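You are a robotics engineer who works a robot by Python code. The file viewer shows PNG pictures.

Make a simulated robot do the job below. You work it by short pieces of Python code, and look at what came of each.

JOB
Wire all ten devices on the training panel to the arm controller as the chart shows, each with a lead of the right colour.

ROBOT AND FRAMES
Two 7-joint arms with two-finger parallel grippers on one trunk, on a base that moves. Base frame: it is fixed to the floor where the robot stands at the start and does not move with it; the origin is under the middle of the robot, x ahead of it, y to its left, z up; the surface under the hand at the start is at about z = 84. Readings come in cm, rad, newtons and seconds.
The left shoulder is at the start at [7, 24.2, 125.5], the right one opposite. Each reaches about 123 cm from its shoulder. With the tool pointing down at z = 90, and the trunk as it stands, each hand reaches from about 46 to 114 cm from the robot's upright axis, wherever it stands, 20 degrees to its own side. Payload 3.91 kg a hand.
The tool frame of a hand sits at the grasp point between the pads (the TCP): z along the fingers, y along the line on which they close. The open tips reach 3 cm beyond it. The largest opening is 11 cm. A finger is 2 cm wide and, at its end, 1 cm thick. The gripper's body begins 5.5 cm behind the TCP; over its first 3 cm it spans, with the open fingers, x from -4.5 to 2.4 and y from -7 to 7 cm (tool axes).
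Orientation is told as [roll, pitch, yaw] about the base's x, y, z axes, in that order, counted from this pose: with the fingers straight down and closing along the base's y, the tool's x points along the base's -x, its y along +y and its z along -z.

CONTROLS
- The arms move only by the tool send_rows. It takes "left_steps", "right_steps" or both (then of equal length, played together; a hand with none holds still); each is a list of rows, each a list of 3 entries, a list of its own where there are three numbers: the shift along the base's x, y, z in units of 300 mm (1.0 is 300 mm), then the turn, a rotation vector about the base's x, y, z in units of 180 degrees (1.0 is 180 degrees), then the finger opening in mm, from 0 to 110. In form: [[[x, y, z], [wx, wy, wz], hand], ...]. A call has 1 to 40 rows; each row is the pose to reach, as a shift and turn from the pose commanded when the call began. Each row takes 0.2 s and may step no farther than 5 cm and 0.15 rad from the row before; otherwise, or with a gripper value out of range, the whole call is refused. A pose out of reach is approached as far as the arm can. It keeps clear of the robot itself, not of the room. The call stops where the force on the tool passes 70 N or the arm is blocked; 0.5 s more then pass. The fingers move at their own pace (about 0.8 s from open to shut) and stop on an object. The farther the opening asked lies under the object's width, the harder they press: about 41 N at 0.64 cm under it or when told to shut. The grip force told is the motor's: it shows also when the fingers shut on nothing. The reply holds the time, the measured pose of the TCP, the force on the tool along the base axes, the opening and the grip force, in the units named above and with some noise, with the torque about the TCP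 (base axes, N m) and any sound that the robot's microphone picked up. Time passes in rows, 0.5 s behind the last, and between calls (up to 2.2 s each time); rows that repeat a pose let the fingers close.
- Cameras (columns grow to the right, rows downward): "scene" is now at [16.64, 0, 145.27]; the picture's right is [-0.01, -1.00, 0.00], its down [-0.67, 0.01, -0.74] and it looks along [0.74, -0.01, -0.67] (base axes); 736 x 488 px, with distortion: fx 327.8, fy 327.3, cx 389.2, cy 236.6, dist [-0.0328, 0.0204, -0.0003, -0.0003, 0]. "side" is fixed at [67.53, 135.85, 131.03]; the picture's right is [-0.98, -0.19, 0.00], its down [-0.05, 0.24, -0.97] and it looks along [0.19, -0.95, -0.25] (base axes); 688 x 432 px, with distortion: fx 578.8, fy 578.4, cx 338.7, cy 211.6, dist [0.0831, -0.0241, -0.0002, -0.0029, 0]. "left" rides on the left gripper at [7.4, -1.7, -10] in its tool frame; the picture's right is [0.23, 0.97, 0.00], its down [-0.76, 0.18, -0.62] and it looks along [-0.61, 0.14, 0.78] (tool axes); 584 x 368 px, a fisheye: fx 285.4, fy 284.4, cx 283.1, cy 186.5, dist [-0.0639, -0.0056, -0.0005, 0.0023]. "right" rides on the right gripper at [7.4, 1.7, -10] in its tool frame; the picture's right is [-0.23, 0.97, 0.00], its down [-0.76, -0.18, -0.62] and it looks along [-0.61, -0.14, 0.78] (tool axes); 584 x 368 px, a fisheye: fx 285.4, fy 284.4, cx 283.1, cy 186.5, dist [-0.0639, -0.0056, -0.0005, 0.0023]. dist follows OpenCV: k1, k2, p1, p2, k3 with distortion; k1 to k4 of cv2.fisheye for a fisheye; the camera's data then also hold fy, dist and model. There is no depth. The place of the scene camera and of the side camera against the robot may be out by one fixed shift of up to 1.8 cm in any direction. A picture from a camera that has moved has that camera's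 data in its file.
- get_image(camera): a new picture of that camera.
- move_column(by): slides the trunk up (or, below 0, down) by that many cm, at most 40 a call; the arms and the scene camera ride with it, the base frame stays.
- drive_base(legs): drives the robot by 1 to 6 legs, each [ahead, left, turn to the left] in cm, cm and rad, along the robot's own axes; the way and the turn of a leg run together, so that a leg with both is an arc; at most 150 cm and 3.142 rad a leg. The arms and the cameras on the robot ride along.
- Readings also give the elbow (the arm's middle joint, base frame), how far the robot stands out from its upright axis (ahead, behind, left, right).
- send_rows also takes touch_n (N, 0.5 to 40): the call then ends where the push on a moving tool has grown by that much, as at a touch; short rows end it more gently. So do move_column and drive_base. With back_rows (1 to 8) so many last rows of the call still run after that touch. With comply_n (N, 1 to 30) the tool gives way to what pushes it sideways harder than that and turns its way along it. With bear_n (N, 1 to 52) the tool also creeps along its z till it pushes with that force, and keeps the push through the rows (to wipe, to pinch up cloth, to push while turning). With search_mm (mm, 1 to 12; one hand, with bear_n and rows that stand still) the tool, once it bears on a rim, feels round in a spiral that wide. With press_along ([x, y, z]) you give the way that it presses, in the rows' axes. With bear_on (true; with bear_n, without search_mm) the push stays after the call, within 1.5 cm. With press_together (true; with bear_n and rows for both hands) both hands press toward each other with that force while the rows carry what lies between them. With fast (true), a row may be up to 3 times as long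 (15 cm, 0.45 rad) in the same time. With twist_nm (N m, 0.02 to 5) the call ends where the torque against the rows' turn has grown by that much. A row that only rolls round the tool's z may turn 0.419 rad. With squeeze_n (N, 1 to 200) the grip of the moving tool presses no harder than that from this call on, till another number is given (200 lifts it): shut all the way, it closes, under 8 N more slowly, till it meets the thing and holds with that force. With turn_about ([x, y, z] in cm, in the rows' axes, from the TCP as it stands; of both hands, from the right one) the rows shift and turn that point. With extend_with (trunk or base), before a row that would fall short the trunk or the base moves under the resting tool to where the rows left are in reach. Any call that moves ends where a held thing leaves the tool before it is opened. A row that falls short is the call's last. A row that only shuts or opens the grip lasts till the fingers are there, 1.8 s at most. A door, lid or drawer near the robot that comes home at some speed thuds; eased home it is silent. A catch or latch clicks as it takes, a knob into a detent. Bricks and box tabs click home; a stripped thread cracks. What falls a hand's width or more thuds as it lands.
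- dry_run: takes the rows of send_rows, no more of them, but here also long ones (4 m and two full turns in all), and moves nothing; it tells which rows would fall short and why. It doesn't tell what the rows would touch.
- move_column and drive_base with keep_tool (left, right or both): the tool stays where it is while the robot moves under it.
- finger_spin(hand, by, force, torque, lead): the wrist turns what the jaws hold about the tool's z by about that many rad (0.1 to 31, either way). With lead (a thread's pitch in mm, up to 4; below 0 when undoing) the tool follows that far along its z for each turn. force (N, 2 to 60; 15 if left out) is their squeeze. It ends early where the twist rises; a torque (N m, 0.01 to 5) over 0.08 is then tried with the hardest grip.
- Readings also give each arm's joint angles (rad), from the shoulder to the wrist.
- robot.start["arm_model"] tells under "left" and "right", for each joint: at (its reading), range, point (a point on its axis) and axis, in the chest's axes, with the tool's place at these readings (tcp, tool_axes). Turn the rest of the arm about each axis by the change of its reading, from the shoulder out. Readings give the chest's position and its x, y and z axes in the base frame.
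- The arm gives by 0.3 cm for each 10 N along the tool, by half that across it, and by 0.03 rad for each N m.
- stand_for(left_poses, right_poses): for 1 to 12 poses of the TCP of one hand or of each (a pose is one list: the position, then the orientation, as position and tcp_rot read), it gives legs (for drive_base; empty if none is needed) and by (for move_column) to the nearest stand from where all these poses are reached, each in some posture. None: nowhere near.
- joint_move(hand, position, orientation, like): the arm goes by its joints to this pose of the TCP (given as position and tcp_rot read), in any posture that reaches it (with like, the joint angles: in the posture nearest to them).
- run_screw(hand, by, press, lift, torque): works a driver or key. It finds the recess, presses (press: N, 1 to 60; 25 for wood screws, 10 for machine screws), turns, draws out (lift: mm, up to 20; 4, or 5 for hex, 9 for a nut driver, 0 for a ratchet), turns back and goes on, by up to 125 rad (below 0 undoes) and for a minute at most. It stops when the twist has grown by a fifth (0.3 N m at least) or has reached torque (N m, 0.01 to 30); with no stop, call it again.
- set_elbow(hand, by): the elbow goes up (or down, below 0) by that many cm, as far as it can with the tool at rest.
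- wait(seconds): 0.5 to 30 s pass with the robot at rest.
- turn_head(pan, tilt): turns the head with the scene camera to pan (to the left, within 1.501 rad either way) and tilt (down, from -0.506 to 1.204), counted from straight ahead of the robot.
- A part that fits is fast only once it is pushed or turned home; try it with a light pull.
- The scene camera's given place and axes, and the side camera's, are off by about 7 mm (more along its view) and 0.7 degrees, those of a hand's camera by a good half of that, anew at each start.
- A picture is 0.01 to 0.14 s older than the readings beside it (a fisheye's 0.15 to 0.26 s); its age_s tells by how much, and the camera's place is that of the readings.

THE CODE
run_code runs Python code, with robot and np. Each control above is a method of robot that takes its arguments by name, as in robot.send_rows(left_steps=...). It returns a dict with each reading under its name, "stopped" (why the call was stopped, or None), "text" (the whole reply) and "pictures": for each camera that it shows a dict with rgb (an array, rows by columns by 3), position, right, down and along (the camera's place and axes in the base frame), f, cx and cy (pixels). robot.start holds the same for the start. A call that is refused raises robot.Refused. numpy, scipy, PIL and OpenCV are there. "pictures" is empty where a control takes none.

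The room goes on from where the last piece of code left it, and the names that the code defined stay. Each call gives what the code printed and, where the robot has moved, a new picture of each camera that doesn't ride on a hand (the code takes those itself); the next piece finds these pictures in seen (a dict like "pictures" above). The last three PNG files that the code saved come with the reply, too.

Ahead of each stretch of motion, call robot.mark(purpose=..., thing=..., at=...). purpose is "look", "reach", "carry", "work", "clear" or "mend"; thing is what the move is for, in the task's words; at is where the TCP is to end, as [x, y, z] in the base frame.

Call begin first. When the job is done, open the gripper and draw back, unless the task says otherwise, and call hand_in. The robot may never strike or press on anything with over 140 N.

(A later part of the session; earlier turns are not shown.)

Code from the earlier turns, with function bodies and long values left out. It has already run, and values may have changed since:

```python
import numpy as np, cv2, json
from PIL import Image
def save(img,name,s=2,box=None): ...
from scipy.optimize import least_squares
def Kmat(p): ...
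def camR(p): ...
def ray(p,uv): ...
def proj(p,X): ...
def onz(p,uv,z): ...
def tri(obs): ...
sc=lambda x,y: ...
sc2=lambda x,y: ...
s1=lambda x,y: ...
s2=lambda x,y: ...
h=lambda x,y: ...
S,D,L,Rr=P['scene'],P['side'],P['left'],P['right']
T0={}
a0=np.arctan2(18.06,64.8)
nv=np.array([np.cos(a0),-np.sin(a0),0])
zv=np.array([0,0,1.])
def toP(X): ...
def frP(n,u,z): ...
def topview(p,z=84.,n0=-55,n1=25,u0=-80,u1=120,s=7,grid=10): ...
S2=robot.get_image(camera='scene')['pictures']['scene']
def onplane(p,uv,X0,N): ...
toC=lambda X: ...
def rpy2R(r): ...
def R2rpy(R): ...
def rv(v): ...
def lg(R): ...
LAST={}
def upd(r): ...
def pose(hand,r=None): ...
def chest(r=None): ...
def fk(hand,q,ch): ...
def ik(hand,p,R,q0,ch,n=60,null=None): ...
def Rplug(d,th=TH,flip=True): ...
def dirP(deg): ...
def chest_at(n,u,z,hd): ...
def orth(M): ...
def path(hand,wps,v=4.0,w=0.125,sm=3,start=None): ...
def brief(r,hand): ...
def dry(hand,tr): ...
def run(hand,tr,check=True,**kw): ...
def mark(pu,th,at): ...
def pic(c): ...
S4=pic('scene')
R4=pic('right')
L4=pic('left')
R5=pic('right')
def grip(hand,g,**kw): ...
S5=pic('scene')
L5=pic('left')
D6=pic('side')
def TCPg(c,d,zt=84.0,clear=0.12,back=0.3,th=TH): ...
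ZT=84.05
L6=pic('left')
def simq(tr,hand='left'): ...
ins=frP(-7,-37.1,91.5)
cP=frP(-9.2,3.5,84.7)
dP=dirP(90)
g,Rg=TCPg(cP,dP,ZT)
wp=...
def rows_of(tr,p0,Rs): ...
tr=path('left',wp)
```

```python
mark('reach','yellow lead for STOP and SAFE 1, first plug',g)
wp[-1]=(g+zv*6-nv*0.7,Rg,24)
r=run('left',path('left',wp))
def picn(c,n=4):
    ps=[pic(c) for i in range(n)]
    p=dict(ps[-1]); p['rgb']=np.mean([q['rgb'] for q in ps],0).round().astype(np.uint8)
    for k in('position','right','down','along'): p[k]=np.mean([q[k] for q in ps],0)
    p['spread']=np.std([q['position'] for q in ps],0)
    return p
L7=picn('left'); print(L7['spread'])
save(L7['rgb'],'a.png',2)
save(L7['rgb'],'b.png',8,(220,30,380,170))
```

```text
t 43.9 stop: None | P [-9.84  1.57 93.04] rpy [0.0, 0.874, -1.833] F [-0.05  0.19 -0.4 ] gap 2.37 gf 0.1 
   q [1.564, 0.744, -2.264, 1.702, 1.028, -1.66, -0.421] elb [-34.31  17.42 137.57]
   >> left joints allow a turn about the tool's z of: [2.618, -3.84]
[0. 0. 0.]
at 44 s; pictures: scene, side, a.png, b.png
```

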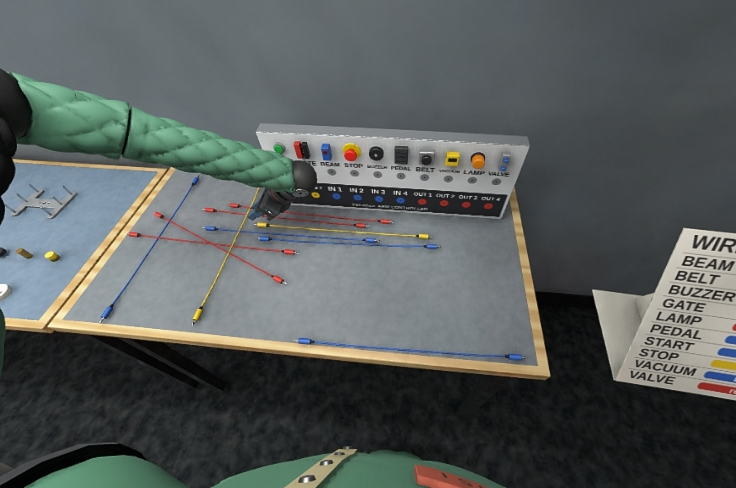

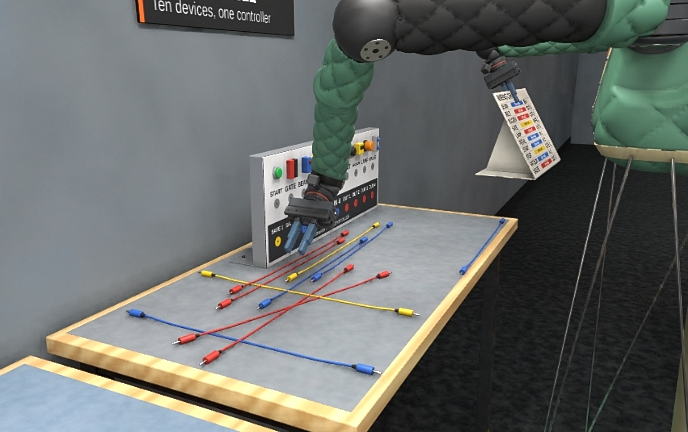

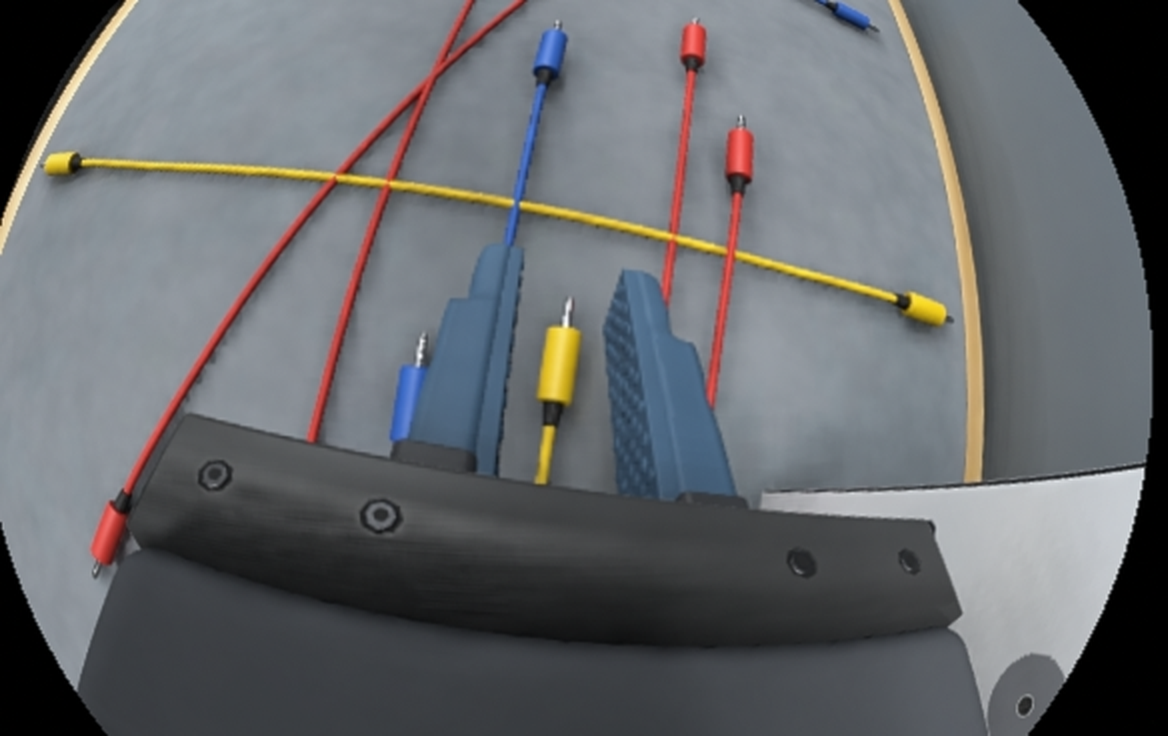

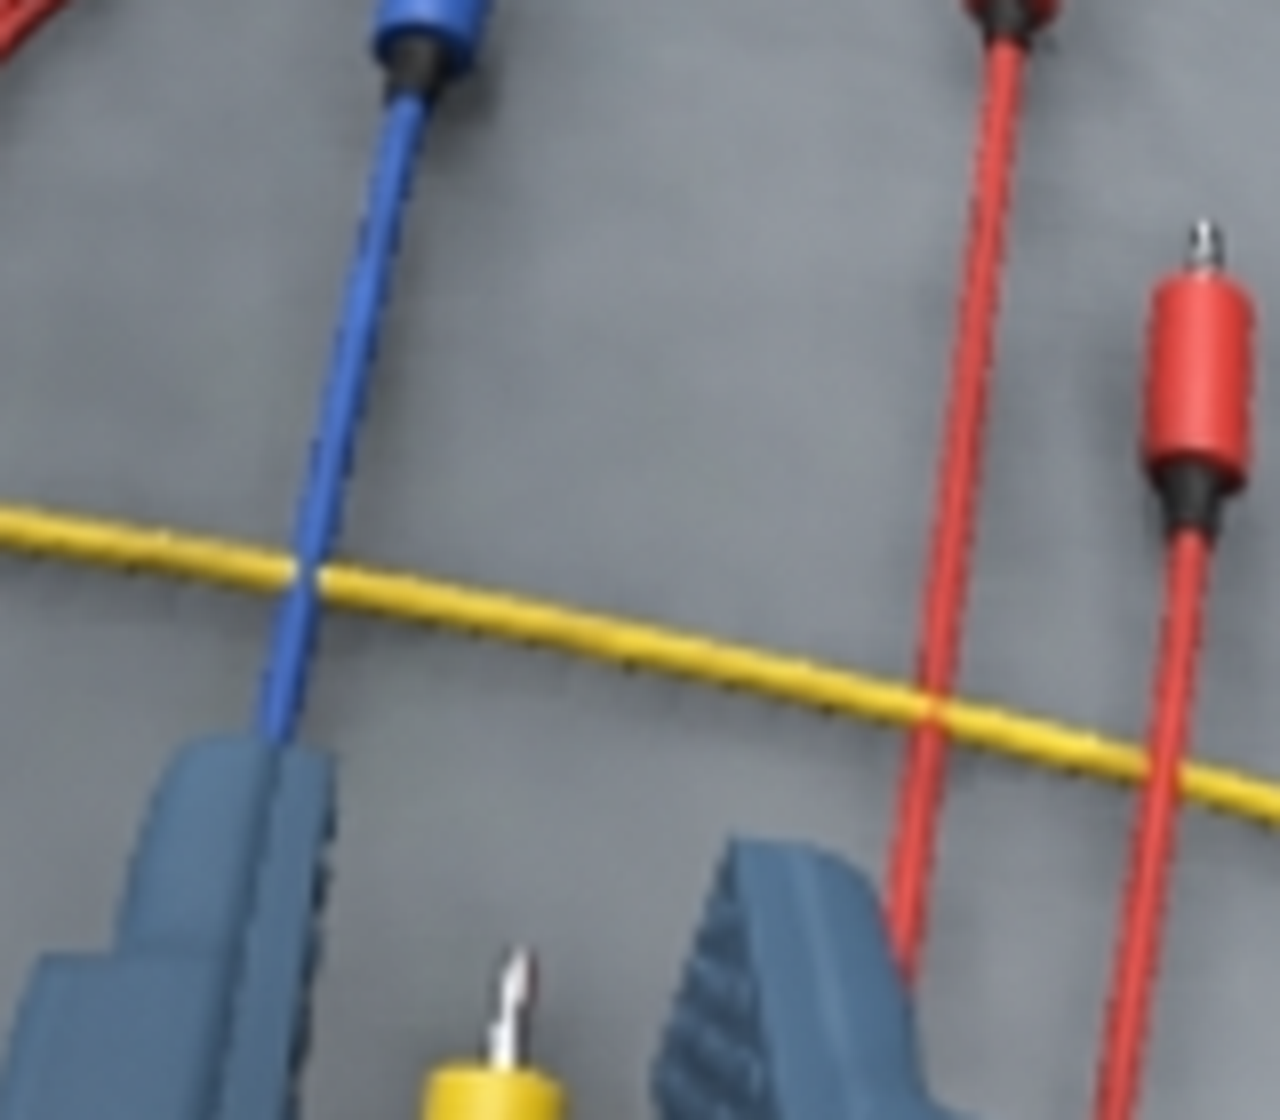

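```python
def chroma(rgb,col):
    f=rgb.astype(float); r,g,b=f[...,0],f[...,1],f[...,2]
    if col=='r': return r-np.maximum(g,b)
    if col=='y': return np.minimum(r,g)-b
    return b-(r+g)/2
def blob(p,X,col,rad_cm=2.0,thr=0.5):
    uv=proj(p,X); dist=np.linalg.norm(X-p['position']); rp=max(3.5,rad_cm*p['f']/dist)
    H,W=p['rgb'].shape[:2]
    if not(rp<uv[0]<W-rp and rp<uv[1]<H-rp): return None
    s=4; x0,y0=int(uv[0]-2*rp),int(uv[1]-2*rp); x0=max(x0,0);y0=max(y0,0)
    c=chroma(p['rgb'][y0:int(uv[1]+2*rp)+1,x0:int(uv[0]+2*rp)+1],col)
    c=cv2.resize(c,None,fx=s,fy=s,interpolation=cv2.INTER_CUBIC)
    yy,xx=np.mgrid[:c.shape[0],:c.shape[1]]; xx=x0+(xx+.5)/s-.5; yy=y0+(yy+.5)/s-.5
    near=np.hypot(xx-uv[0],yy-uv[1])<rp
    top=np.percentile(c[near],97); bg=np.median(c)
    if top-bg<35: return None
    m=(c>bg+(top-bg)*thr).astype(np.uint8)
    k=max(1,int(0.36*p['f']/dist*s)); m=cv2.morphologyEx(m,cv2.MORPH_OPEN,cv2.getStructuringElement(cv2.MORPH_ELLIPSE,(2*k+1,2*k+1)))
    n,lab=cv2.connectedComponents(m); best=None
    for i in range(1,n):
        q=np.array([xx[lab==i].mean(),yy[lab==i].mean()]); d=np.linalg.norm(q-uv)
        if d<rp and(best is None or d<best[0]): best=(d,q)
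    return None if best is None else best[1]
PL={k:T0[k].copy() for k in T0 if k[:3] in('red','blu','yel')}
PL.update(redD_r=frP(-4.1,-32.8,84.7),redC_r=frP(-6.4,-25.6,84.7),blueB_r=frP(-11.7,-29.5,84.7),yelB_r=frP(-8.8,-44.4,84.7),blueC_r=frP(-12.2,-46.7,84.7))
views=[('left',L),('left',L4),('left',L5),('left',L6),('left',L7),('scene',S),('scene',S2),('scene',S4),('scene',S5),('side',D6),('right',R4),('right',R5),('right',Rr)]
OBS=[]
ims=[]
for vi,(c,p) in enumerate(views):
    im=cv2.resize(p['rgb'],None,fx=2,fy=2,interpolation=cv2.INTER_CUBIC)
    for k,X in PL.items():
        if (X-p['position'])@p['along']<0: continue
        q=blob(p,X,k[0],1.6)
        if q is not None:
            OBS.append((c,p,k,q)); cv2.drawMarker(im,(int(q[0]*2+1),int(q[1]*2+1)),(0,255,0),cv2.MARKER_CROSS,9,1)
    ims.append(im)
print(len(OBS))
Image.fromarray(np.vstack([ims[2],ims[4]])).save('a.png')
Image.fromarray(np.vstack([ims[0],ims[3]])).save('b.png')
save(L7['rgb'],'c.png',10,(230,110,350,230))
```

```text
169
at 44 s; pictures: a.png, b.png, c.png
```

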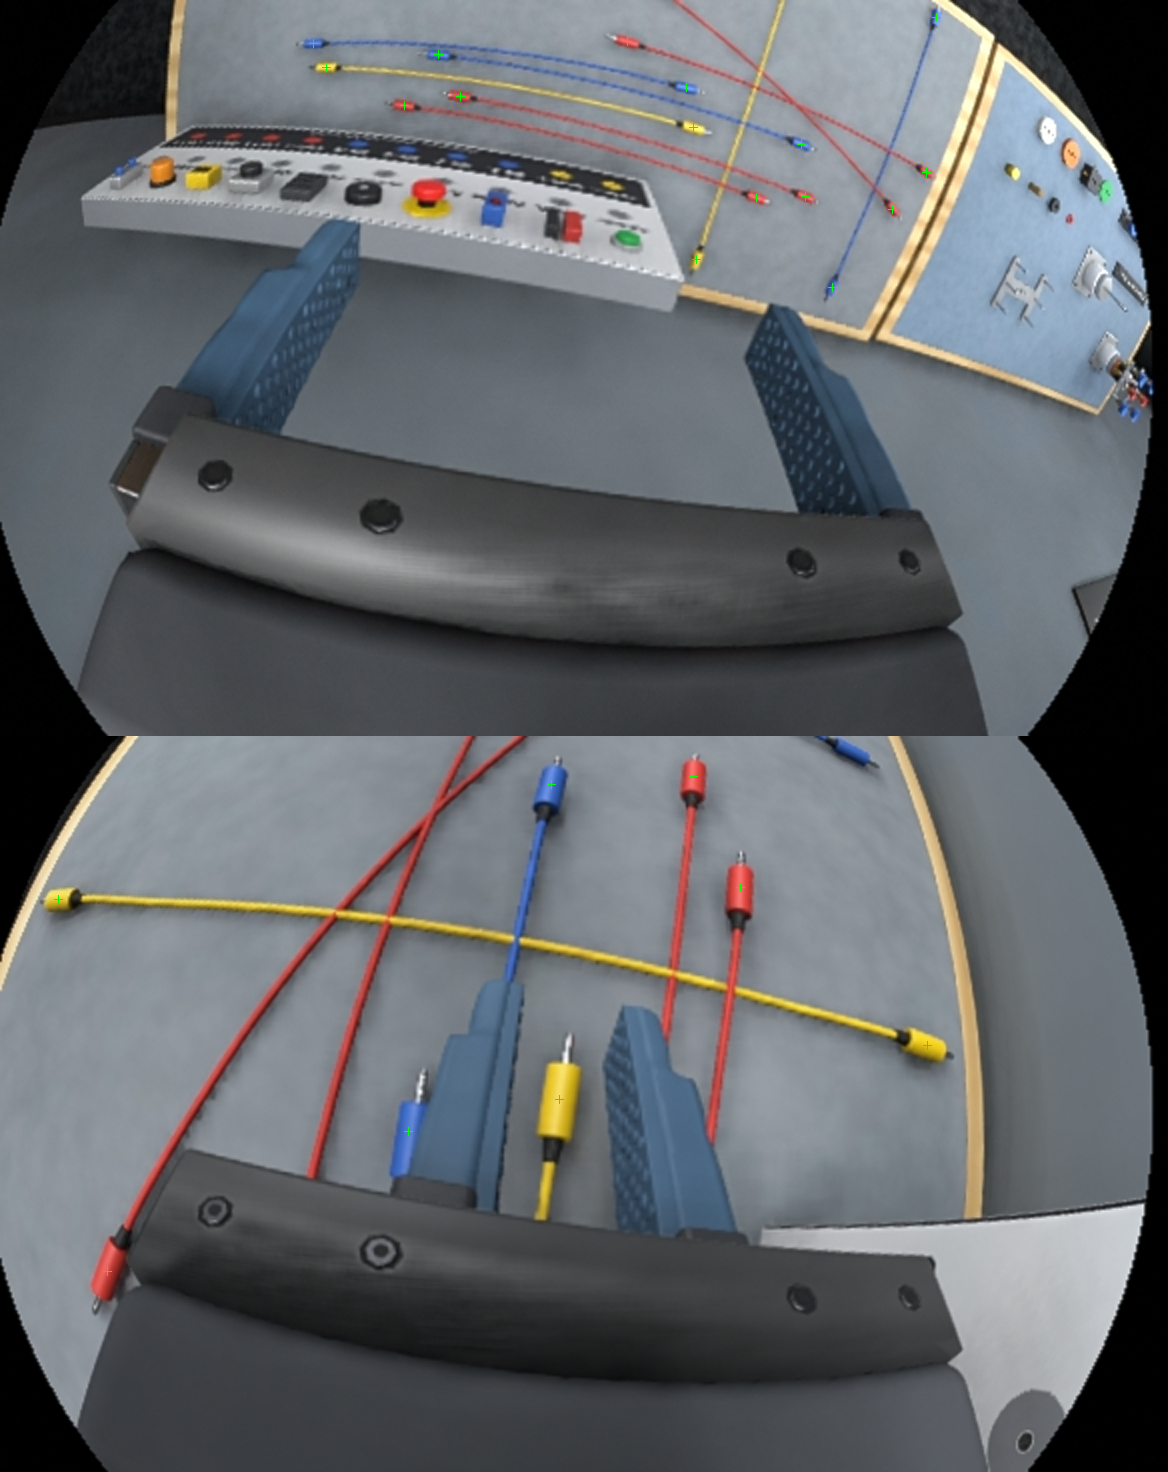

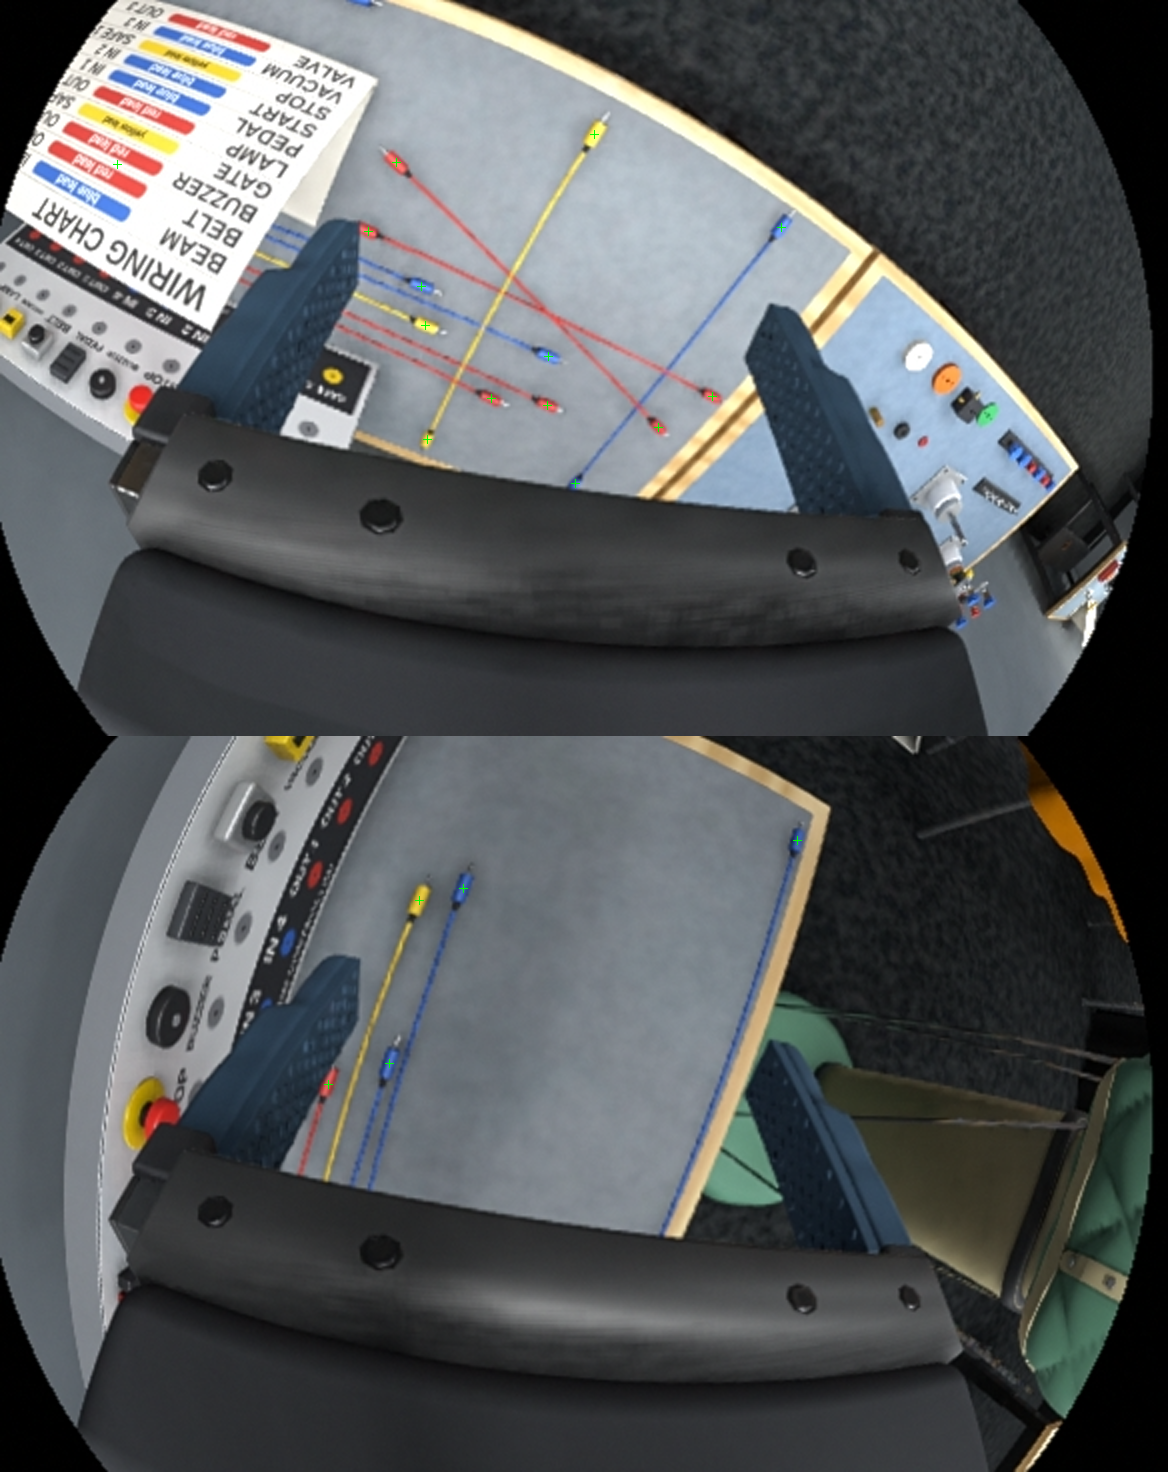

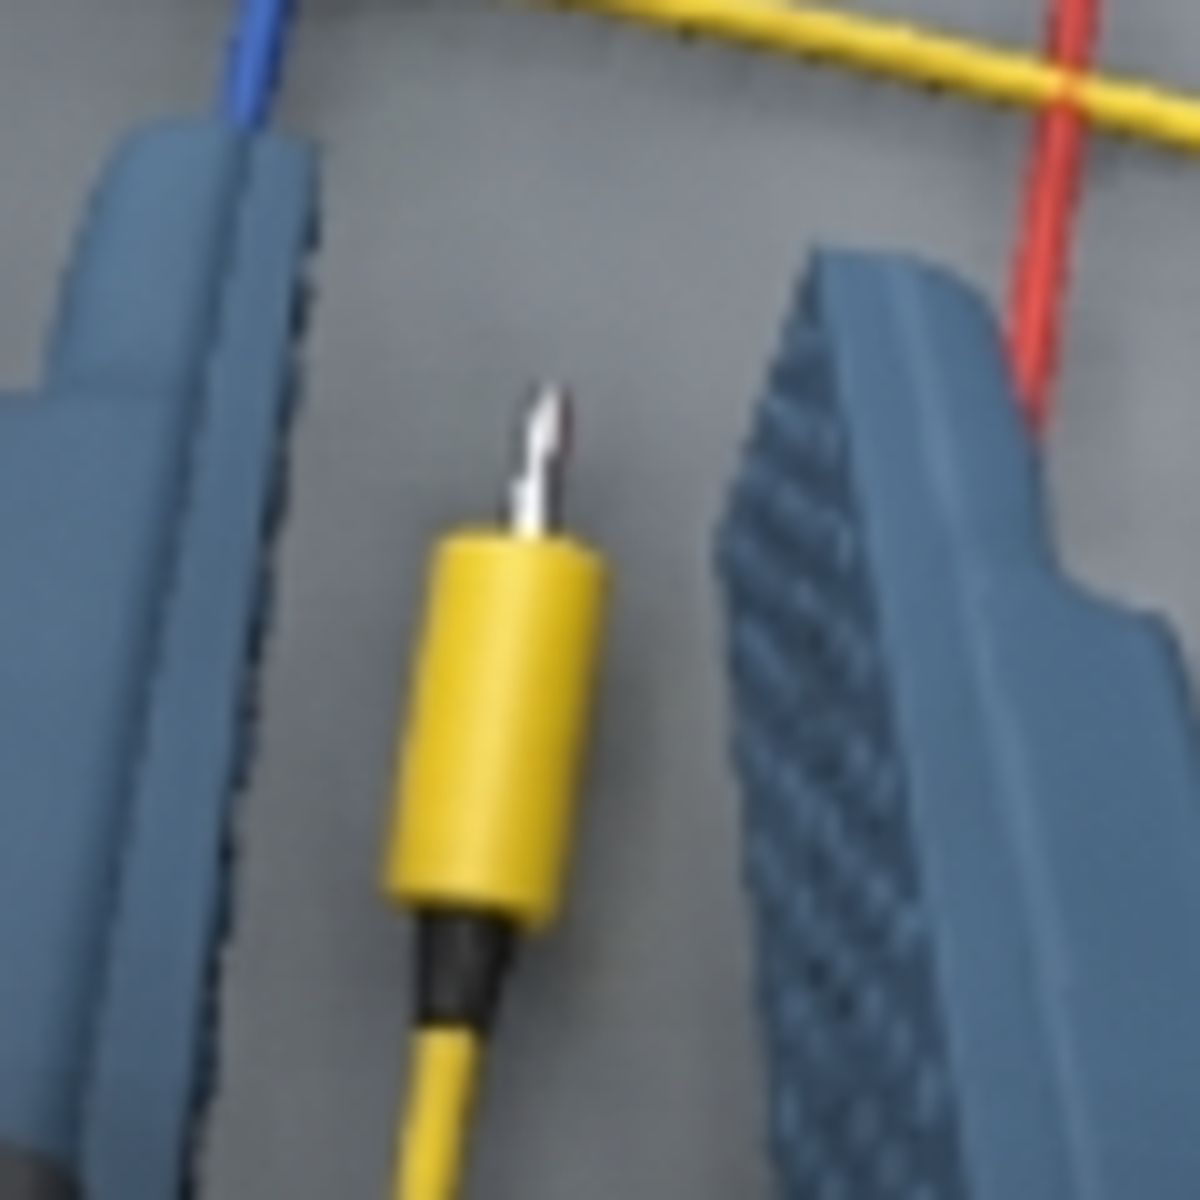

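```python
a=np.array(Image.fromarray(L5['rgb']).crop((150,95,200,160)).resize((600,780),Image.LANCZOS))
b=np.array(Image.fromarray(L5['rgb']).crop((360,135,410,200)).resize((600,780),Image.LANCZOS))
Image.fromarray(np.hstack([a,b])).save('a.png')
save(L7['rgb'],'b.png',12,(485,315,545,368))
```

```text
at 44 s; pictures: a.png, b.png
```

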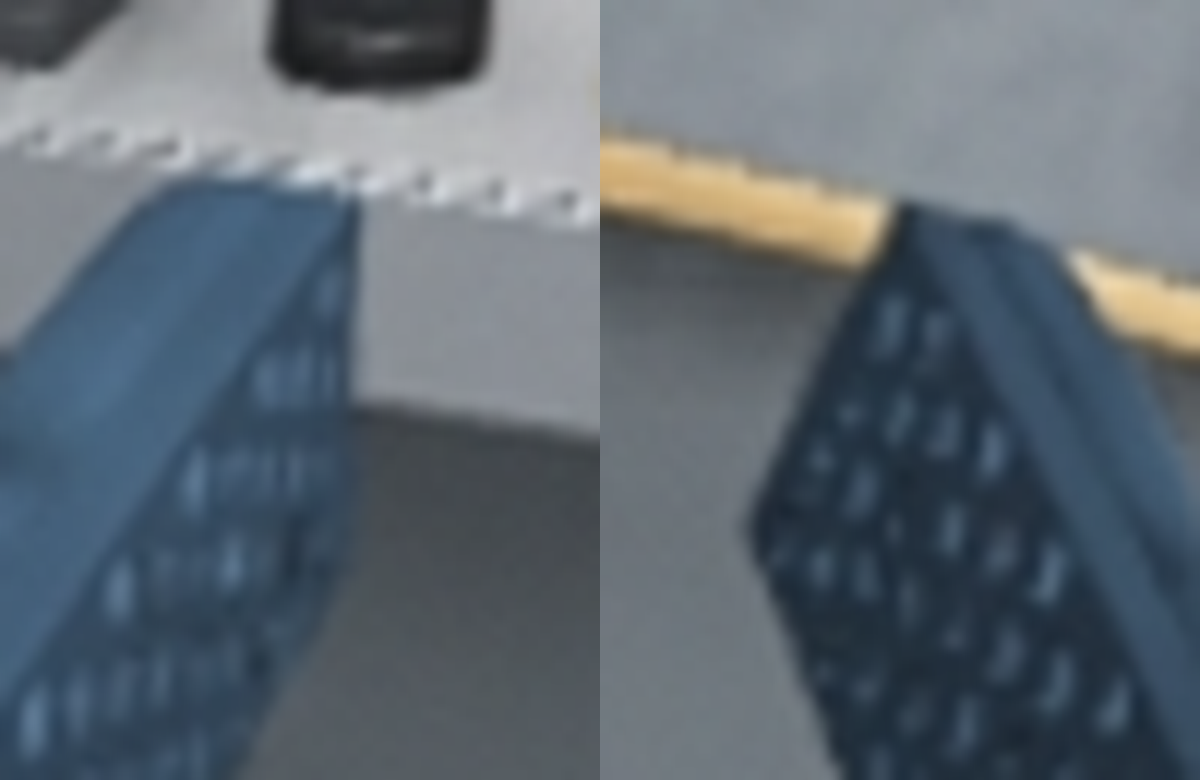

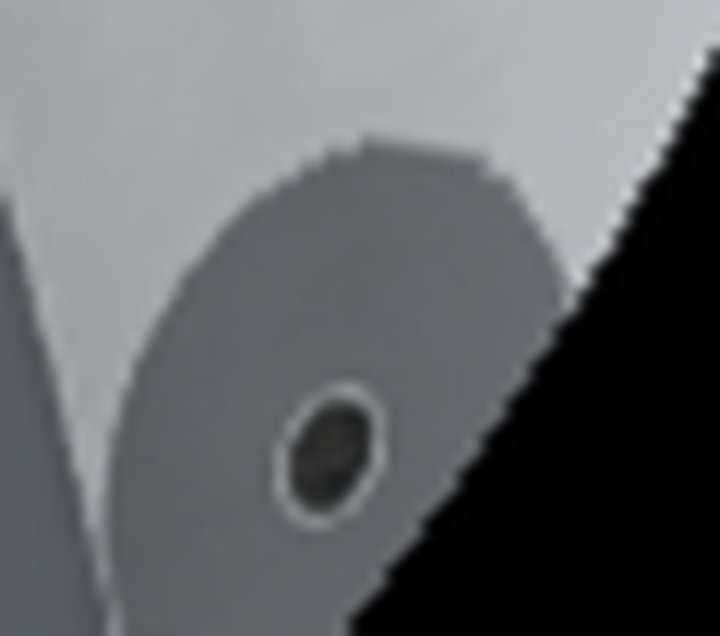

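```python
ms=[];Rs_=[]
for i in range(40):
    r=robot.get_image(camera='left'); p,R=pose('left',r); c=r['pictures']['left']
    ms.append((c['position']-p)@R); Rs_.append(R.T@camR(c))
MT=np.mean(ms,0); MR=orth(np.mean(Rs_,0)); print(MT,np.std(ms,0),MR.T, np.std([lg(x@MR.T) for x in Rs_],0)*1000)
def tcp_of(c):
    R=camR(c)@MR.T; return c['position']-R@MT,R
def corr(p,e):
    R=camR(p); q=dict(p); q['position']=p['position']+R@e[:3]; R2=R@rv(e[3:6]); q['right'],q['down'],q['along']=R2.T; return q
cz=lambda x0,y0,s:(lambda x,y:(x0+(x+.5)/s-.5,y0+(y+.5)/s-.5))
FOBS=[((1,-1,11.0),cz(150,95,12)(361,196)),((-1,-1,11.0),cz(150,95,12)(358,540)),((1,1,11.0),cz(360,135,12)(298,201)),((-1,1,11.0),cz(360,135,12)(147,532)),
      ((1,-1,2.39),cz(230,110,10)(320,145)),((1,1,2.39),cz(230,110,10)(812,245)),((-1,1,2.39),cz(230,110,10)(715,535))]
NOM=dict(L7); NOM['position']=MT; NOM['right'],NOM['down'],NOM['along']=MR.T
LOWC='yybbbbrrrr'
def sock(sp,row,i):
    a=sp[2]; uu=np.array([np.sin(a),np.cos(a),0]); return np.array([sp[0],sp[1],sp[4] if row=='U' else sp[5]])-uu*sp[3]*i
SP=np.array([107.85,6.7,a0,6.4,99.1,89.57])
SOBS=[('left',L7,('U',0),np.array(cz(485,315,12)(330,455)),0.5)]
for c,p in [('scene',S5),('side',D6),('left',L5),('left',L6),('left',L),('right',Rr),('right',R4),('right',R5)]:
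    for i in range(10):
        X=sock(SP,'L',i)
        if (X-p['position'])@p['along']<0: continue
        q=blob(p,X,LOWC[i],1.6)
        if q is not None: SOBS.append((c,p,('L',i),q,0.7))
def dark(p,X,rad=1.3):
    uv=proj(p,X); rp=rad*p['f']/np.linalg.norm(X-p['position'])
    g=p['rgb'].astype(float).mean(2); yy,xx=np.mgrid[:g.shape[0],:g.shape[1]]
    for it in range(6):
        m=np.hypot(xx-uv[0],yy-uv[1])<rp*1.15; w=np.clip(np.percentile(g[m],85)-g[m]-8,0,45); uv=np.array([(xx[m]*w).sum(),(yy[m]*w).sum()])/w.sum()
    return uv
for i in range(10):
    SOBS.append(('scene',S5,('U',i),dark(S5,sock(SP,'U',i)),0.7))
for i in range(8): SOBS.append(('side',D6,('U',i),dark(D6,sock(SP,'U',i),1.1),0.7))
names=list(PL)
def unpack(x):
    return dict(left=x[0:6],right=x[6:12],scene=x[12:18],side=x[18:24]),x[24:27],x[27:33],x[33],x[34:37],x[37:].reshape(-1,2)
def CC(c,p,E,sh):
    q=corr(p,E[c])
    if c in('scene','side'): q['position']=q['position']+sh
    return q
def res(x,show=False):
    E,sh,sp,zp,fg,xy=unpack(x); out=[]; cache={}
    def G(c,p):
        if id(p) not in cache: cache[id(p)]=CC(c,p,E,sh)
        return cache[id(p)]
    for c,p,k,q in OBS:
        X=np.r_[xy[names.index(k)],zp]; d=np.linalg.norm(X-p['position']); out.append((proj(G(c,p),X)-q)/(0.4+18/d))
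    for c,p,k,q,s in SOBS: out.append((proj(G(c,p),sock(sp,*k))-q)/s)
    for (sx,sy,gp),q in FOBS: out.append((proj(G('left',NOM),[sx*fg[0],sy*(gp/2+fg[2]),fg[1]])-q)/0.6)
    pr=[E['left']/np.r_[[.25]*3,[.005]*3],E['right']/np.r_[[.25]*3,[.005]*3],E['scene']/np.r_[[.5]*3,[.008]*3],E['side']/np.r_[[.5]*3,[.008]*3],sh/0.9,(fg-[1,3,0])/0.06]
    if show: return out
    return np.concatenate(out+pr)
x0=np.r_[np.zeros(27),SP,84.7,1,3,0,np.array([PL[k][:2] for k in names]).ravel()]
def solveBA(x0):
    s=least_squares(res,x0,loss='cauchy',f_scale=1.5,x_scale='jac',max_nfev=25)
    sd=np.sqrt(np.diag(np.linalg.inv(s.jac.T@s.jac)))
    E,sh,sp,zp,fg,xy=unpack(s.x)
    with np.printoptions(precision=4):
        for k in E: print(k,E[k])
        print('sd left',sd[:6]);print('shift',sh,'\nsp',sp,sd[27:33],'\nzp',zp,sd[33],'fg',fg)
    o=np.array(res(s.x,True)); print('rms',np.median(abs(o)),'outliers',(abs(o).max(1)>3).sum(),len(o)); print(o[-7:].T)
    return s.x
XB=solveBA(x0)
```

```text
Traceback (most recent call last):
  File "code26", line 4, in <module>
    r=robot.get_image(camera='left'); p,R=pose('left',r); c=r['pictures']['left']
                                          ~~~~^^^^^^^^^^
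  File "code10", line 14, in pose
    return np.array(r[hand+'_position'],float),rpy2R(r[hand+'_tcp_rot'])
                    ~^^^^^^^^^^^^^^^^^^
KeyError: 'left_position'
at 44 s; pictures: none, as the robot has not moved
```

```python
PAIRS=[(np.array([68.875,27.0,130.49]),rpy2R([0.0005,0,0]),L),(np.array([92.01,1.71,145.35]),rpy2R([0.001,0.003,-0.27]),L4),(frP(-22.07,-36.02,124.02),rpy2R([0.001,0.525,1.47]),L6),pose('left')+(L7,)]
def mount():
    ms=[(c['position']-p)@R for p,R,c in PAIRS]; Rs_=[R.T@camR(c) for p,R,c in PAIRS]
    M=orth(np.mean(Rs_,0))
    with np.printoptions(precision=4): print(np.mean(ms,0),np.std(ms,0),M.T,np.std([lg(x@M.T) for x in Rs_],0))
    return np.mean(ms,0),M
MT,MR=mount()
def tcp_of(c):
    R=camR(c)@MR.T; return c['position']-R@MT,R
def corr(p,e):
    R=camR(p); q=dict(p); q['position']=p['position']+R@e[:3]; R2=R@rv(e[3:6]); q['right'],q['down'],q['along']=R2.T; return q
cz=lambda x0,y0,s:(lambda x,y:(x0+(x+.5)/s-.5,y0+(y+.5)/s-.5))
FOBS=[((1,-1,11.0),cz(150,95,12)(361,196)),((-1,-1,11.0),cz(150,95,12)(358,540)),((1,1,11.0),cz(360,135,12)(298,201)),((-1,1,11.0),cz(360,135,12)(147,532)),
      ((1,-1,2.39),cz(230,110,10)(320,145)),((1,1,2.39),cz(230,110,10)(812,245)),((-1,1,2.39),cz(230,110,10)(715,535))]
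NOM=dict(L7); NOM['position']=MT; NOM['right'],NOM['down'],NOM['along']=MR.T
LOWC='yybbbbrrrr'
def sock(sp,row,i):
    a=sp[2]; uu=np.array([np.sin(a),np.cos(a),0]); return np.array([sp[0],sp[1],sp[4] if row=='U' else sp[5]])-uu*sp[3]*i
SP=np.array([107.85,6.7,a0,6.4,99.1,89.57])
SOBS=[('left',L7,('U',0),np.array(cz(485,315,12)(330,455)),0.5)]
for c,p in [('scene',S5),('side',D6),('left',L5),('left',L6),('left',L),('right',Rr),('right',R4),('right',R5)]:
    for i in range(10):
        X=sock(SP,'L',i)
        if (X-p['position'])@p['along']<0: continue
        q=blob(p,X,LOWC[i],1.6)
        if q is not None: SOBS.append((c,p,('L',i),q,0.7))
def dark(p,X,rad=1.3):
    uv=proj(p,X); rp=rad*p['f']/np.linalg.norm(X-p['position'])
    g=p['rgb'].astype(float).mean(2); yy,xx=np.mgrid[:g.shape[0],:g.shape[1]]
    for it in range(6):
        m=np.hypot(xx-uv[0],yy-uv[1])<rp*1.15; w=np.clip(np.percentile(g[m],85)-g[m]-8,0,45); uv=np.array([(xx[m]*w).sum(),(yy[m]*w).sum()])/w.sum()
    return uv
for i in range(10):
    SOBS.append(('scene',S5,('U',i),dark(S5,sock(SP,'U',i)),0.7))
for i in range(8): SOBS.append(('side',D6,('U',i),dark(D6,sock(SP,'U',i),1.1),0.7))
names=list(PL)
def unpack(x):
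    return dict(left=x[0:6],right=x[6:12],scene=x[12:18],side=x[18:24]),x[24:27],x[27:33],x[33],x[34:37],x[37:].reshape(-1,2)
def CC(c,p,E,sh):
    q=corr(p,E[c])
    if c in('scene','side'): q['position']=q['position']+sh
    return q
def res(x,show=False):
    E,sh,sp,zp,fg,xy=unpack(x); out=[]; cache={}
    def G(c,p):
        if id(p) not in cache: cache[id(p)]=CC(c,p,E,sh)
        return cache[id(p)]
    for c,p,k,q in OBS:
        X=np.r_[xy[names.index(k)],zp]; d=np.linalg.norm(X-p['position']); out.append((proj(G(c,p),X)-q)/(0.4+18/d))
    for c,p,k,q,s in SOBS: out.append((proj(G(c,p),sock(sp,*k))-q)/s)
    for (sx,sy,gp),q in FOBS: out.append((proj(G('left',NOM),[sx*fg[0],sy*(gp/2+fg[2]),fg[1]])-q)/0.6)
    pr=[E['left']/np.r_[[.25]*3,[.005]*3],E['right']/np.r_[[.25]*3,[.005]*3],E['scene']/np.r_[[.5]*3,[.008]*3],E['side']/np.r_[[.5]*3,[.008]*3],sh/0.9,(fg-[1,3,0])/0.06]
    if show: return out
    return np.concatenate(out+pr)
x0=np.r_[np.zeros(27),SP,84.7,1,3,0,np.array([PL[k][:2] for k in names]).ravel()]
def solveBA(x0):
    s=least_squares(res,x0,loss='cauchy',f_scale=1.5,x_scale='jac',max_nfev=25)
    sd=np.sqrt(np.diag(np.linalg.inv(s.jac.T@s.jac)))
    E,sh,sp,zp,fg,xy=unpack(s.x)
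    with np.printoptions(precision=4):
        for k in E: print(k,E[k])
        print('sd left',sd[:6]);print('shift',sh,'\nsp',sp,sd[27:33],'\nzp',zp,sd[33],'fg',fg)
    o=np.array(res(s.x,True)); print('rms',np.median(abs(o)),'outliers',(abs(o).max(1)>3).sum(),len(o)); print(o[-7:].T)
    return s.x
XB=solveBA(x0)
```

```text
[ 7.3402 -1.7576 -9.9994] [0.0709 0.0831 0.045 ] [[ 0.2271  0.9739  0.0003]
 [-0.7619  0.1779 -0.6228]
 [-0.6066  0.1412  0.7824]] [0.0014 0.0004 0.0007]
left [ 0.1137 -0.0725  0.1606 -0.0053 -0.0033  0.0076]
right [-0.0898 -0.0295  1.0016 -0.0055 -0.      0.0016]
scene [ 0.6093 -0.3115  0.1593 -0.0065 -0.0058  0.0058]
side [-0.2189  0.1435 -0.2597 -0.0039 -0.0008  0.0014]
sd left [0.0226 0.0371 0.0717 0.001  0.0008 0.0009]
shift [-0.1613 -0.2676  0.5963] 
sp [108.0733   6.3773   0.2715   6.3919  98.9914  89.4554] [0.0608 0.0465 0.0016 0.0086 0.0833 0.0941] 
zp 84.87550475866304 0.08733669728343943 fg [0.9418 2.997  0.0671]
rms 0.20886679176739983 outliers 5 256
[[ 0.5  -1.19 -0.05  0.04  0.61 -0.15  0.5 ]
 [ 0.37  4.13 -0.33 -2.47  0.13 -0.45  0.43]]
at 44 s; pictures: none, as the robot has not moved
```

```python
for p,R,c in PAIRS: print((c['position']-p)@R, lg(R.T@camR(c)@MR.T)*1000)
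E,SH,SP,ZP,FG,xy=unpack(XB)
for k,v in zip(names,xy): PL[k]=np.r_[v,ZP]; print(k,toP(PL[k]))
def cam(c,p): return CC(c,p,E,SH)
from scipy.ndimage import map_coordinates, gaussian_filter
RB,LB,LPIN=0.625,2.7,1.3
def axis_of(yaw,pitch=0): return np.cos(pitch)*dirP(np.degrees(yaw))+np.sin(pitch)*zv
def outline(c,X,d,r=None,Lb=None,m=9):
    r=r or RB; Lb=Lb or LB
    v=X-c['position']; w=v-d*(v@d); dist=np.linalg.norm(w); w/=dist; s=np.cross(d,w)
    sa=r/dist; ca=np.sqrt(1-sa*sa); P_=[];N_=[];tag=[]
    for sg in(1,-1):
        nrm=sg*s*ca-w*sa
        for t in np.linspace(-.42,.42,m): P_.append(X+d*t*Lb+nrm*r);N_.append(nrm);tag.append((sg,t))
    for sg in(1,-1):
        Cc=X+d*sg*Lb/2; vis=((c['position']-Cc)@d)*sg>0
        for a in np.radians([-60,-45,-30,-15,0,15,30,45,60]):
            if vis and abs(a)<0.7: continue
            P_.append(Cc+r*(s*np.sin(a)+(w if vis else -w)*np.cos(a)));N_.append(d*sg);tag.append((0,sg))
    return np.array(P_),np.array(N_),tag
def edges(c,X,d,col,sr=4,**kw):
    C=chroma(c['rgb'],col); P_,N_,tag=outline(c,X,d,**kw); a=proj(c,P_); b=proj(c,P_+N_*0.05)-a; b/=np.linalg.norm(b,axis=1)[:,None]
    ts=np.arange(-sr-2,sr+2.01,.25); out=[]
    for i in range(len(a)):
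        q=a[i]+ts[:,None]*b[i]; v=map_coordinates(C,[q[:,1],q[:,0]],order=1,mode='nearest')
        hi=v[:len(v)//2].max(); j0=int(np.argmax(v[:len(v)//2])); lo=v[j0:].min()
        if hi-lo<45: out.append(None); continue
        gr=-np.gradient(gaussian_filter(v,2)); gr[:8]=0;gr[-8:]=0; j=int(np.argmax(gr)); sl_=slice(max(j-6,0),j+7); w=np.clip(gr[sl_],0,None)
        out.append(None if w.sum()<20 else a[i]+b[i]*(ts[sl_]@w/w.sum()))
    return a,b,out,tag
def fitplug(c,X,yaw,col,z=None,free=False,show=None,use=None):
    z=ZP if z is None else z; x=np.r_[X[:2],yaw,RB,LB]
    for it,sr in enumerate((6,4,2.5,2)):
        f=lambda x:(np.r_[x[:2],z],axis_of(x[2]))
        a,b,out,tag=edges(c,*f(x),col,sr,r=x[3],Lb=x[4]); ok=[i for i,o in enumerate(out) if o is not None and(use is None or use(tag[i]))]
        tg=np.array([out[i] for i in ok]); n0=len(tag)
        def rs(y):
            P_=outline(c,*f(y),r=y[3],Lb=y[4])[0]
            if len(P_)!=n0: return np.full(len(ok)+2,9.)
            return np.r_[((proj(c,P_[ok])-tg)*b[ok]).sum(1),(y[3]-RB)/(0.5 if free else .02),(y[4]-LB)/(1 if free else .04)]
        s=least_squares(rs,x,loss='soft_l1',f_scale=.4); x=s.x
    X,d=f(x)
    if show: draw(c,X,d,show,tg,r=x[3],Lb=x[4])
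    print('plug',toP(X),'yaw %.1f r %.3f L %.2f n %d med %.2f'%(np.degrees(x[2]),x[3],x[4],len(ok),np.median(abs(s.fun))))
    return X,x[2]
def draw(c,X,d,name,tg=(),extra=(),half=45,s=8,**kw):
    uv=proj(c,X).round().astype(int); x0,y0=uv-half
    im=np.array(Image.fromarray(c['rgb']).crop((x0,y0,x0+2*half,y0+2*half)).resize((2*half*s,2*half*s),Image.BICUBIC))
    T=lambda q:tuple(int(round(v)) for v in(np.array(q)-[x0,y0]+.5)*s-.5)
    for q in proj(c,outline(c,X,d,**kw)[0]): cv2.circle(im,T(q),2,(0,255,0),-1)
    for q in tg: cv2.circle(im,T(q),2,(255,0,255),-1)
    cv2.drawMarker(im,T(proj(c,X+d*(LB/2+LPIN))),(0,255,0),cv2.MARKER_CROSS,14,1)
    for q in extra: cv2.drawMarker(im,T(proj(c,q)),(0,255,255),cv2.MARKER_CROSS,14,1)
    Image.fromarray(im).save(name)
c7=cam('left',L7)
X,yaw=fitplug(c7,PL['yelB_l'],np.radians(90),'y',free=True,show='a.png')
fitplug(c7,PL['redD_l'],np.radians(88),'r',free=True,show='b.png')
```

```text
[  7.41  -1.63 -10.06] [-0.5   0.66 -0.81]
[ 7.25 -1.79 -9.98] [ 1.44 -0.41 -0.45]
[ 7.4  -1.86 -9.94] [ 1.17 -0.11  0.25]
[  7.29  -1.74 -10.02] [-2.11 -0.14  1.01]
blueA_n [-40.13  32.71  84.88]
blueA_f [ 7.96 32.78 84.88]
yelA_n [-38.49   9.57  84.88]
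yelA_f [ 9.67  9.84 84.88]
redA_l [-16.09  40.45  84.88]
redB_l [-8.06 37.1  84.88]
redB_r [-26.81  -7.23  84.88]
redA_r [-17.89  -7.65  84.88]
redC_l [-4.62 21.89 84.88]
redD_l [-2.11 14.89 84.88]
blueB_l [-11.78  18.36  84.88]
blueC_l [-13.97   0.89  84.88]
yelB_l [-8.96  3.26 84.88]
blueD_l [-42.28 -18.52  84.88]
blueD_r [-41.36 -66.64  84.88]
redD_r [ -4.35 -33.23  84.88]
redC_r [ -6.53 -26.14  84.88]
blueB_r [-11.73 -29.78  84.88]
yelB_r [ -8.9  -44.86  84.88]
blueC_r [-12.31 -47.24  84.88]
plug [-8.92  3.2  84.88] yaw 90.4 r 0.598 L 2.60 n 31 med 0.03
plug [-2.07 14.87 84.88] yaw 87.3 r 0.604 L 2.21 n 31 med 0.04
at 44 s; pictures: a.png, b.png
```

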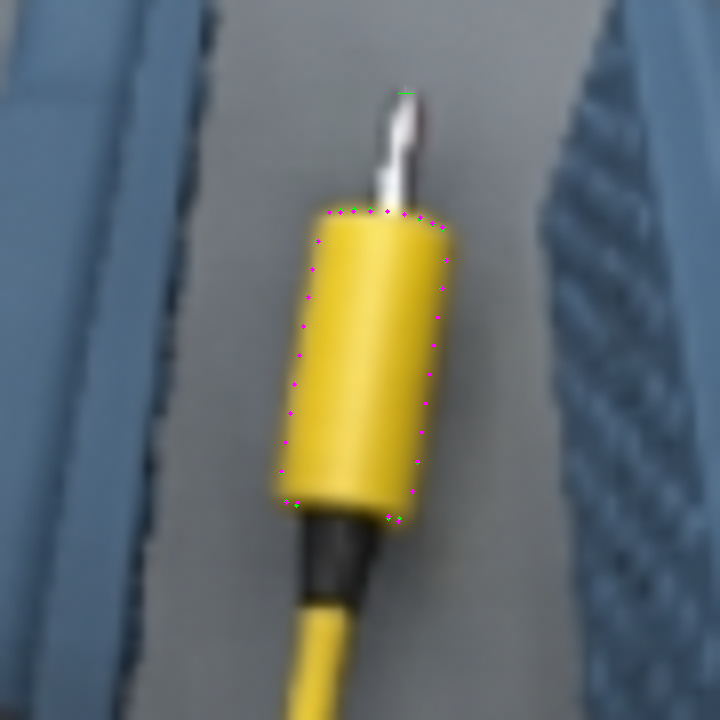

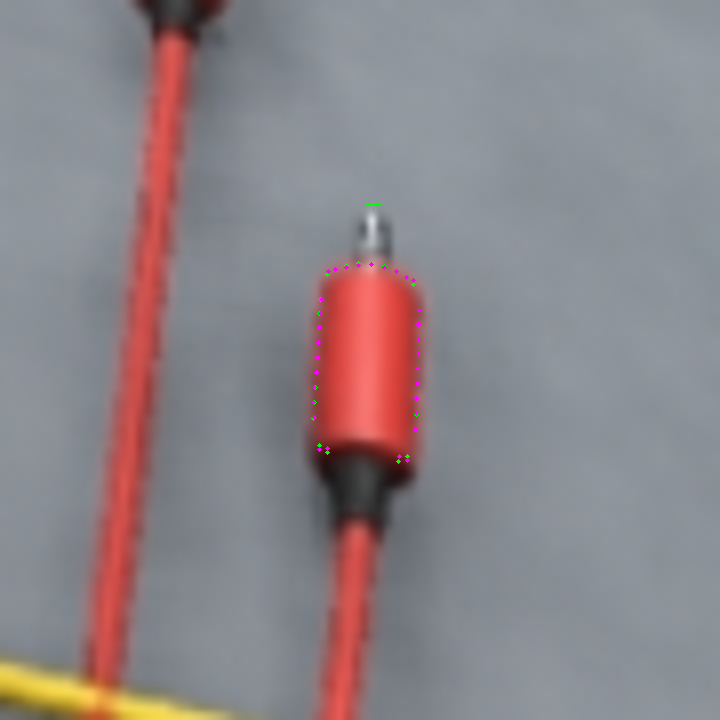

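```python
RB,LB,LPIN=0.6,2.6,1.35
MT=np.array([7.40,-1.65,-10.05]); NOM['position']=MT
XB=solveBA(XB); E,SH,SP,ZP,FG,xy=unpack(XB)
X,yaw=fitplug(cam('left',L7),PL['yelB_l'],np.radians(90),'y')
def pose(hand,r=None):
    if r is None and hand=='left': return tcp_of(pic('left'))
    r=r or LAST
    return np.array(r[hand+'_position'],float),rpy2R(r[hand+'_tcp_rot'])
def lowc(p,R): return p-R[:,0]+3*R[:,2]
g,Rg=TCPg(X,axis_of(yaw),ZP-RB,clear=0.45,back=0.4)
r=run('left',path('left',[(g+zv*3,Rg,24),(g,Rg,24,1.5)],v=2,sm=2))
L8=picn('left'); print('low corner',toP(lowc(*tcp_of(L8))),toP(lowc(g,Rg)))
save(L8['rgb'],'a.png',8,(220,80,350,220))
```

```text
left [-0.0296 -0.0676  0.2092 -0.0044 -0.0012  0.0075]
right [-0.0867 -0.0231  1.0286 -0.0051  0.0002  0.0007]
scene [ 0.5994 -0.3403  0.1811 -0.0069 -0.0067  0.0052]
side [-0.1412  0.1932 -0.2329 -0.0038 -0.0014  0.001 ]
sd left [0.0214 0.0382 0.0725 0.001  0.0008 0.0009]
shift [-0.1875 -0.3558  0.559 ] 
sp [108.0067   6.3702   0.2699   6.3863  98.9161  89.4189] [0.061  0.0473 0.0016 0.0087 0.0836 0.0943] 
zp 84.84221295897369 0.08717187273914954 fg [0.9448 3.0032 0.0743]
rms 0.2214099731425685 outliers 5 256
[[ 0.32 -1.46 -0.31 -0.29  0.3  -0.13  0.42]
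 [ 0.29  4.19 -0.2  -2.26  0.11 -0.34  0.63]]
plug [-9.02  3.21 84.84] yaw 90.3 r 0.599 L 2.60 n 31 med 0.02
t 45.4 stop: None | P [-8.84  1.11 87.31] rpy [-0.004, 0.868, -1.843] F [-0.06 -0.54 -0.2 ] gap 2.37 gf 0.1 
   q [1.44, 0.714, -2.197, 1.6, 0.97, -1.632, -0.44] elb [-33.75  16.15 132.93]
   >> left joints allow a turn about the tool's z of: [2.618, -4.887]
low corner [-8.86  2.81 84.63] [-9.01  2.81 84.69]
at 45 s; pictures: scene, side, a.png
```

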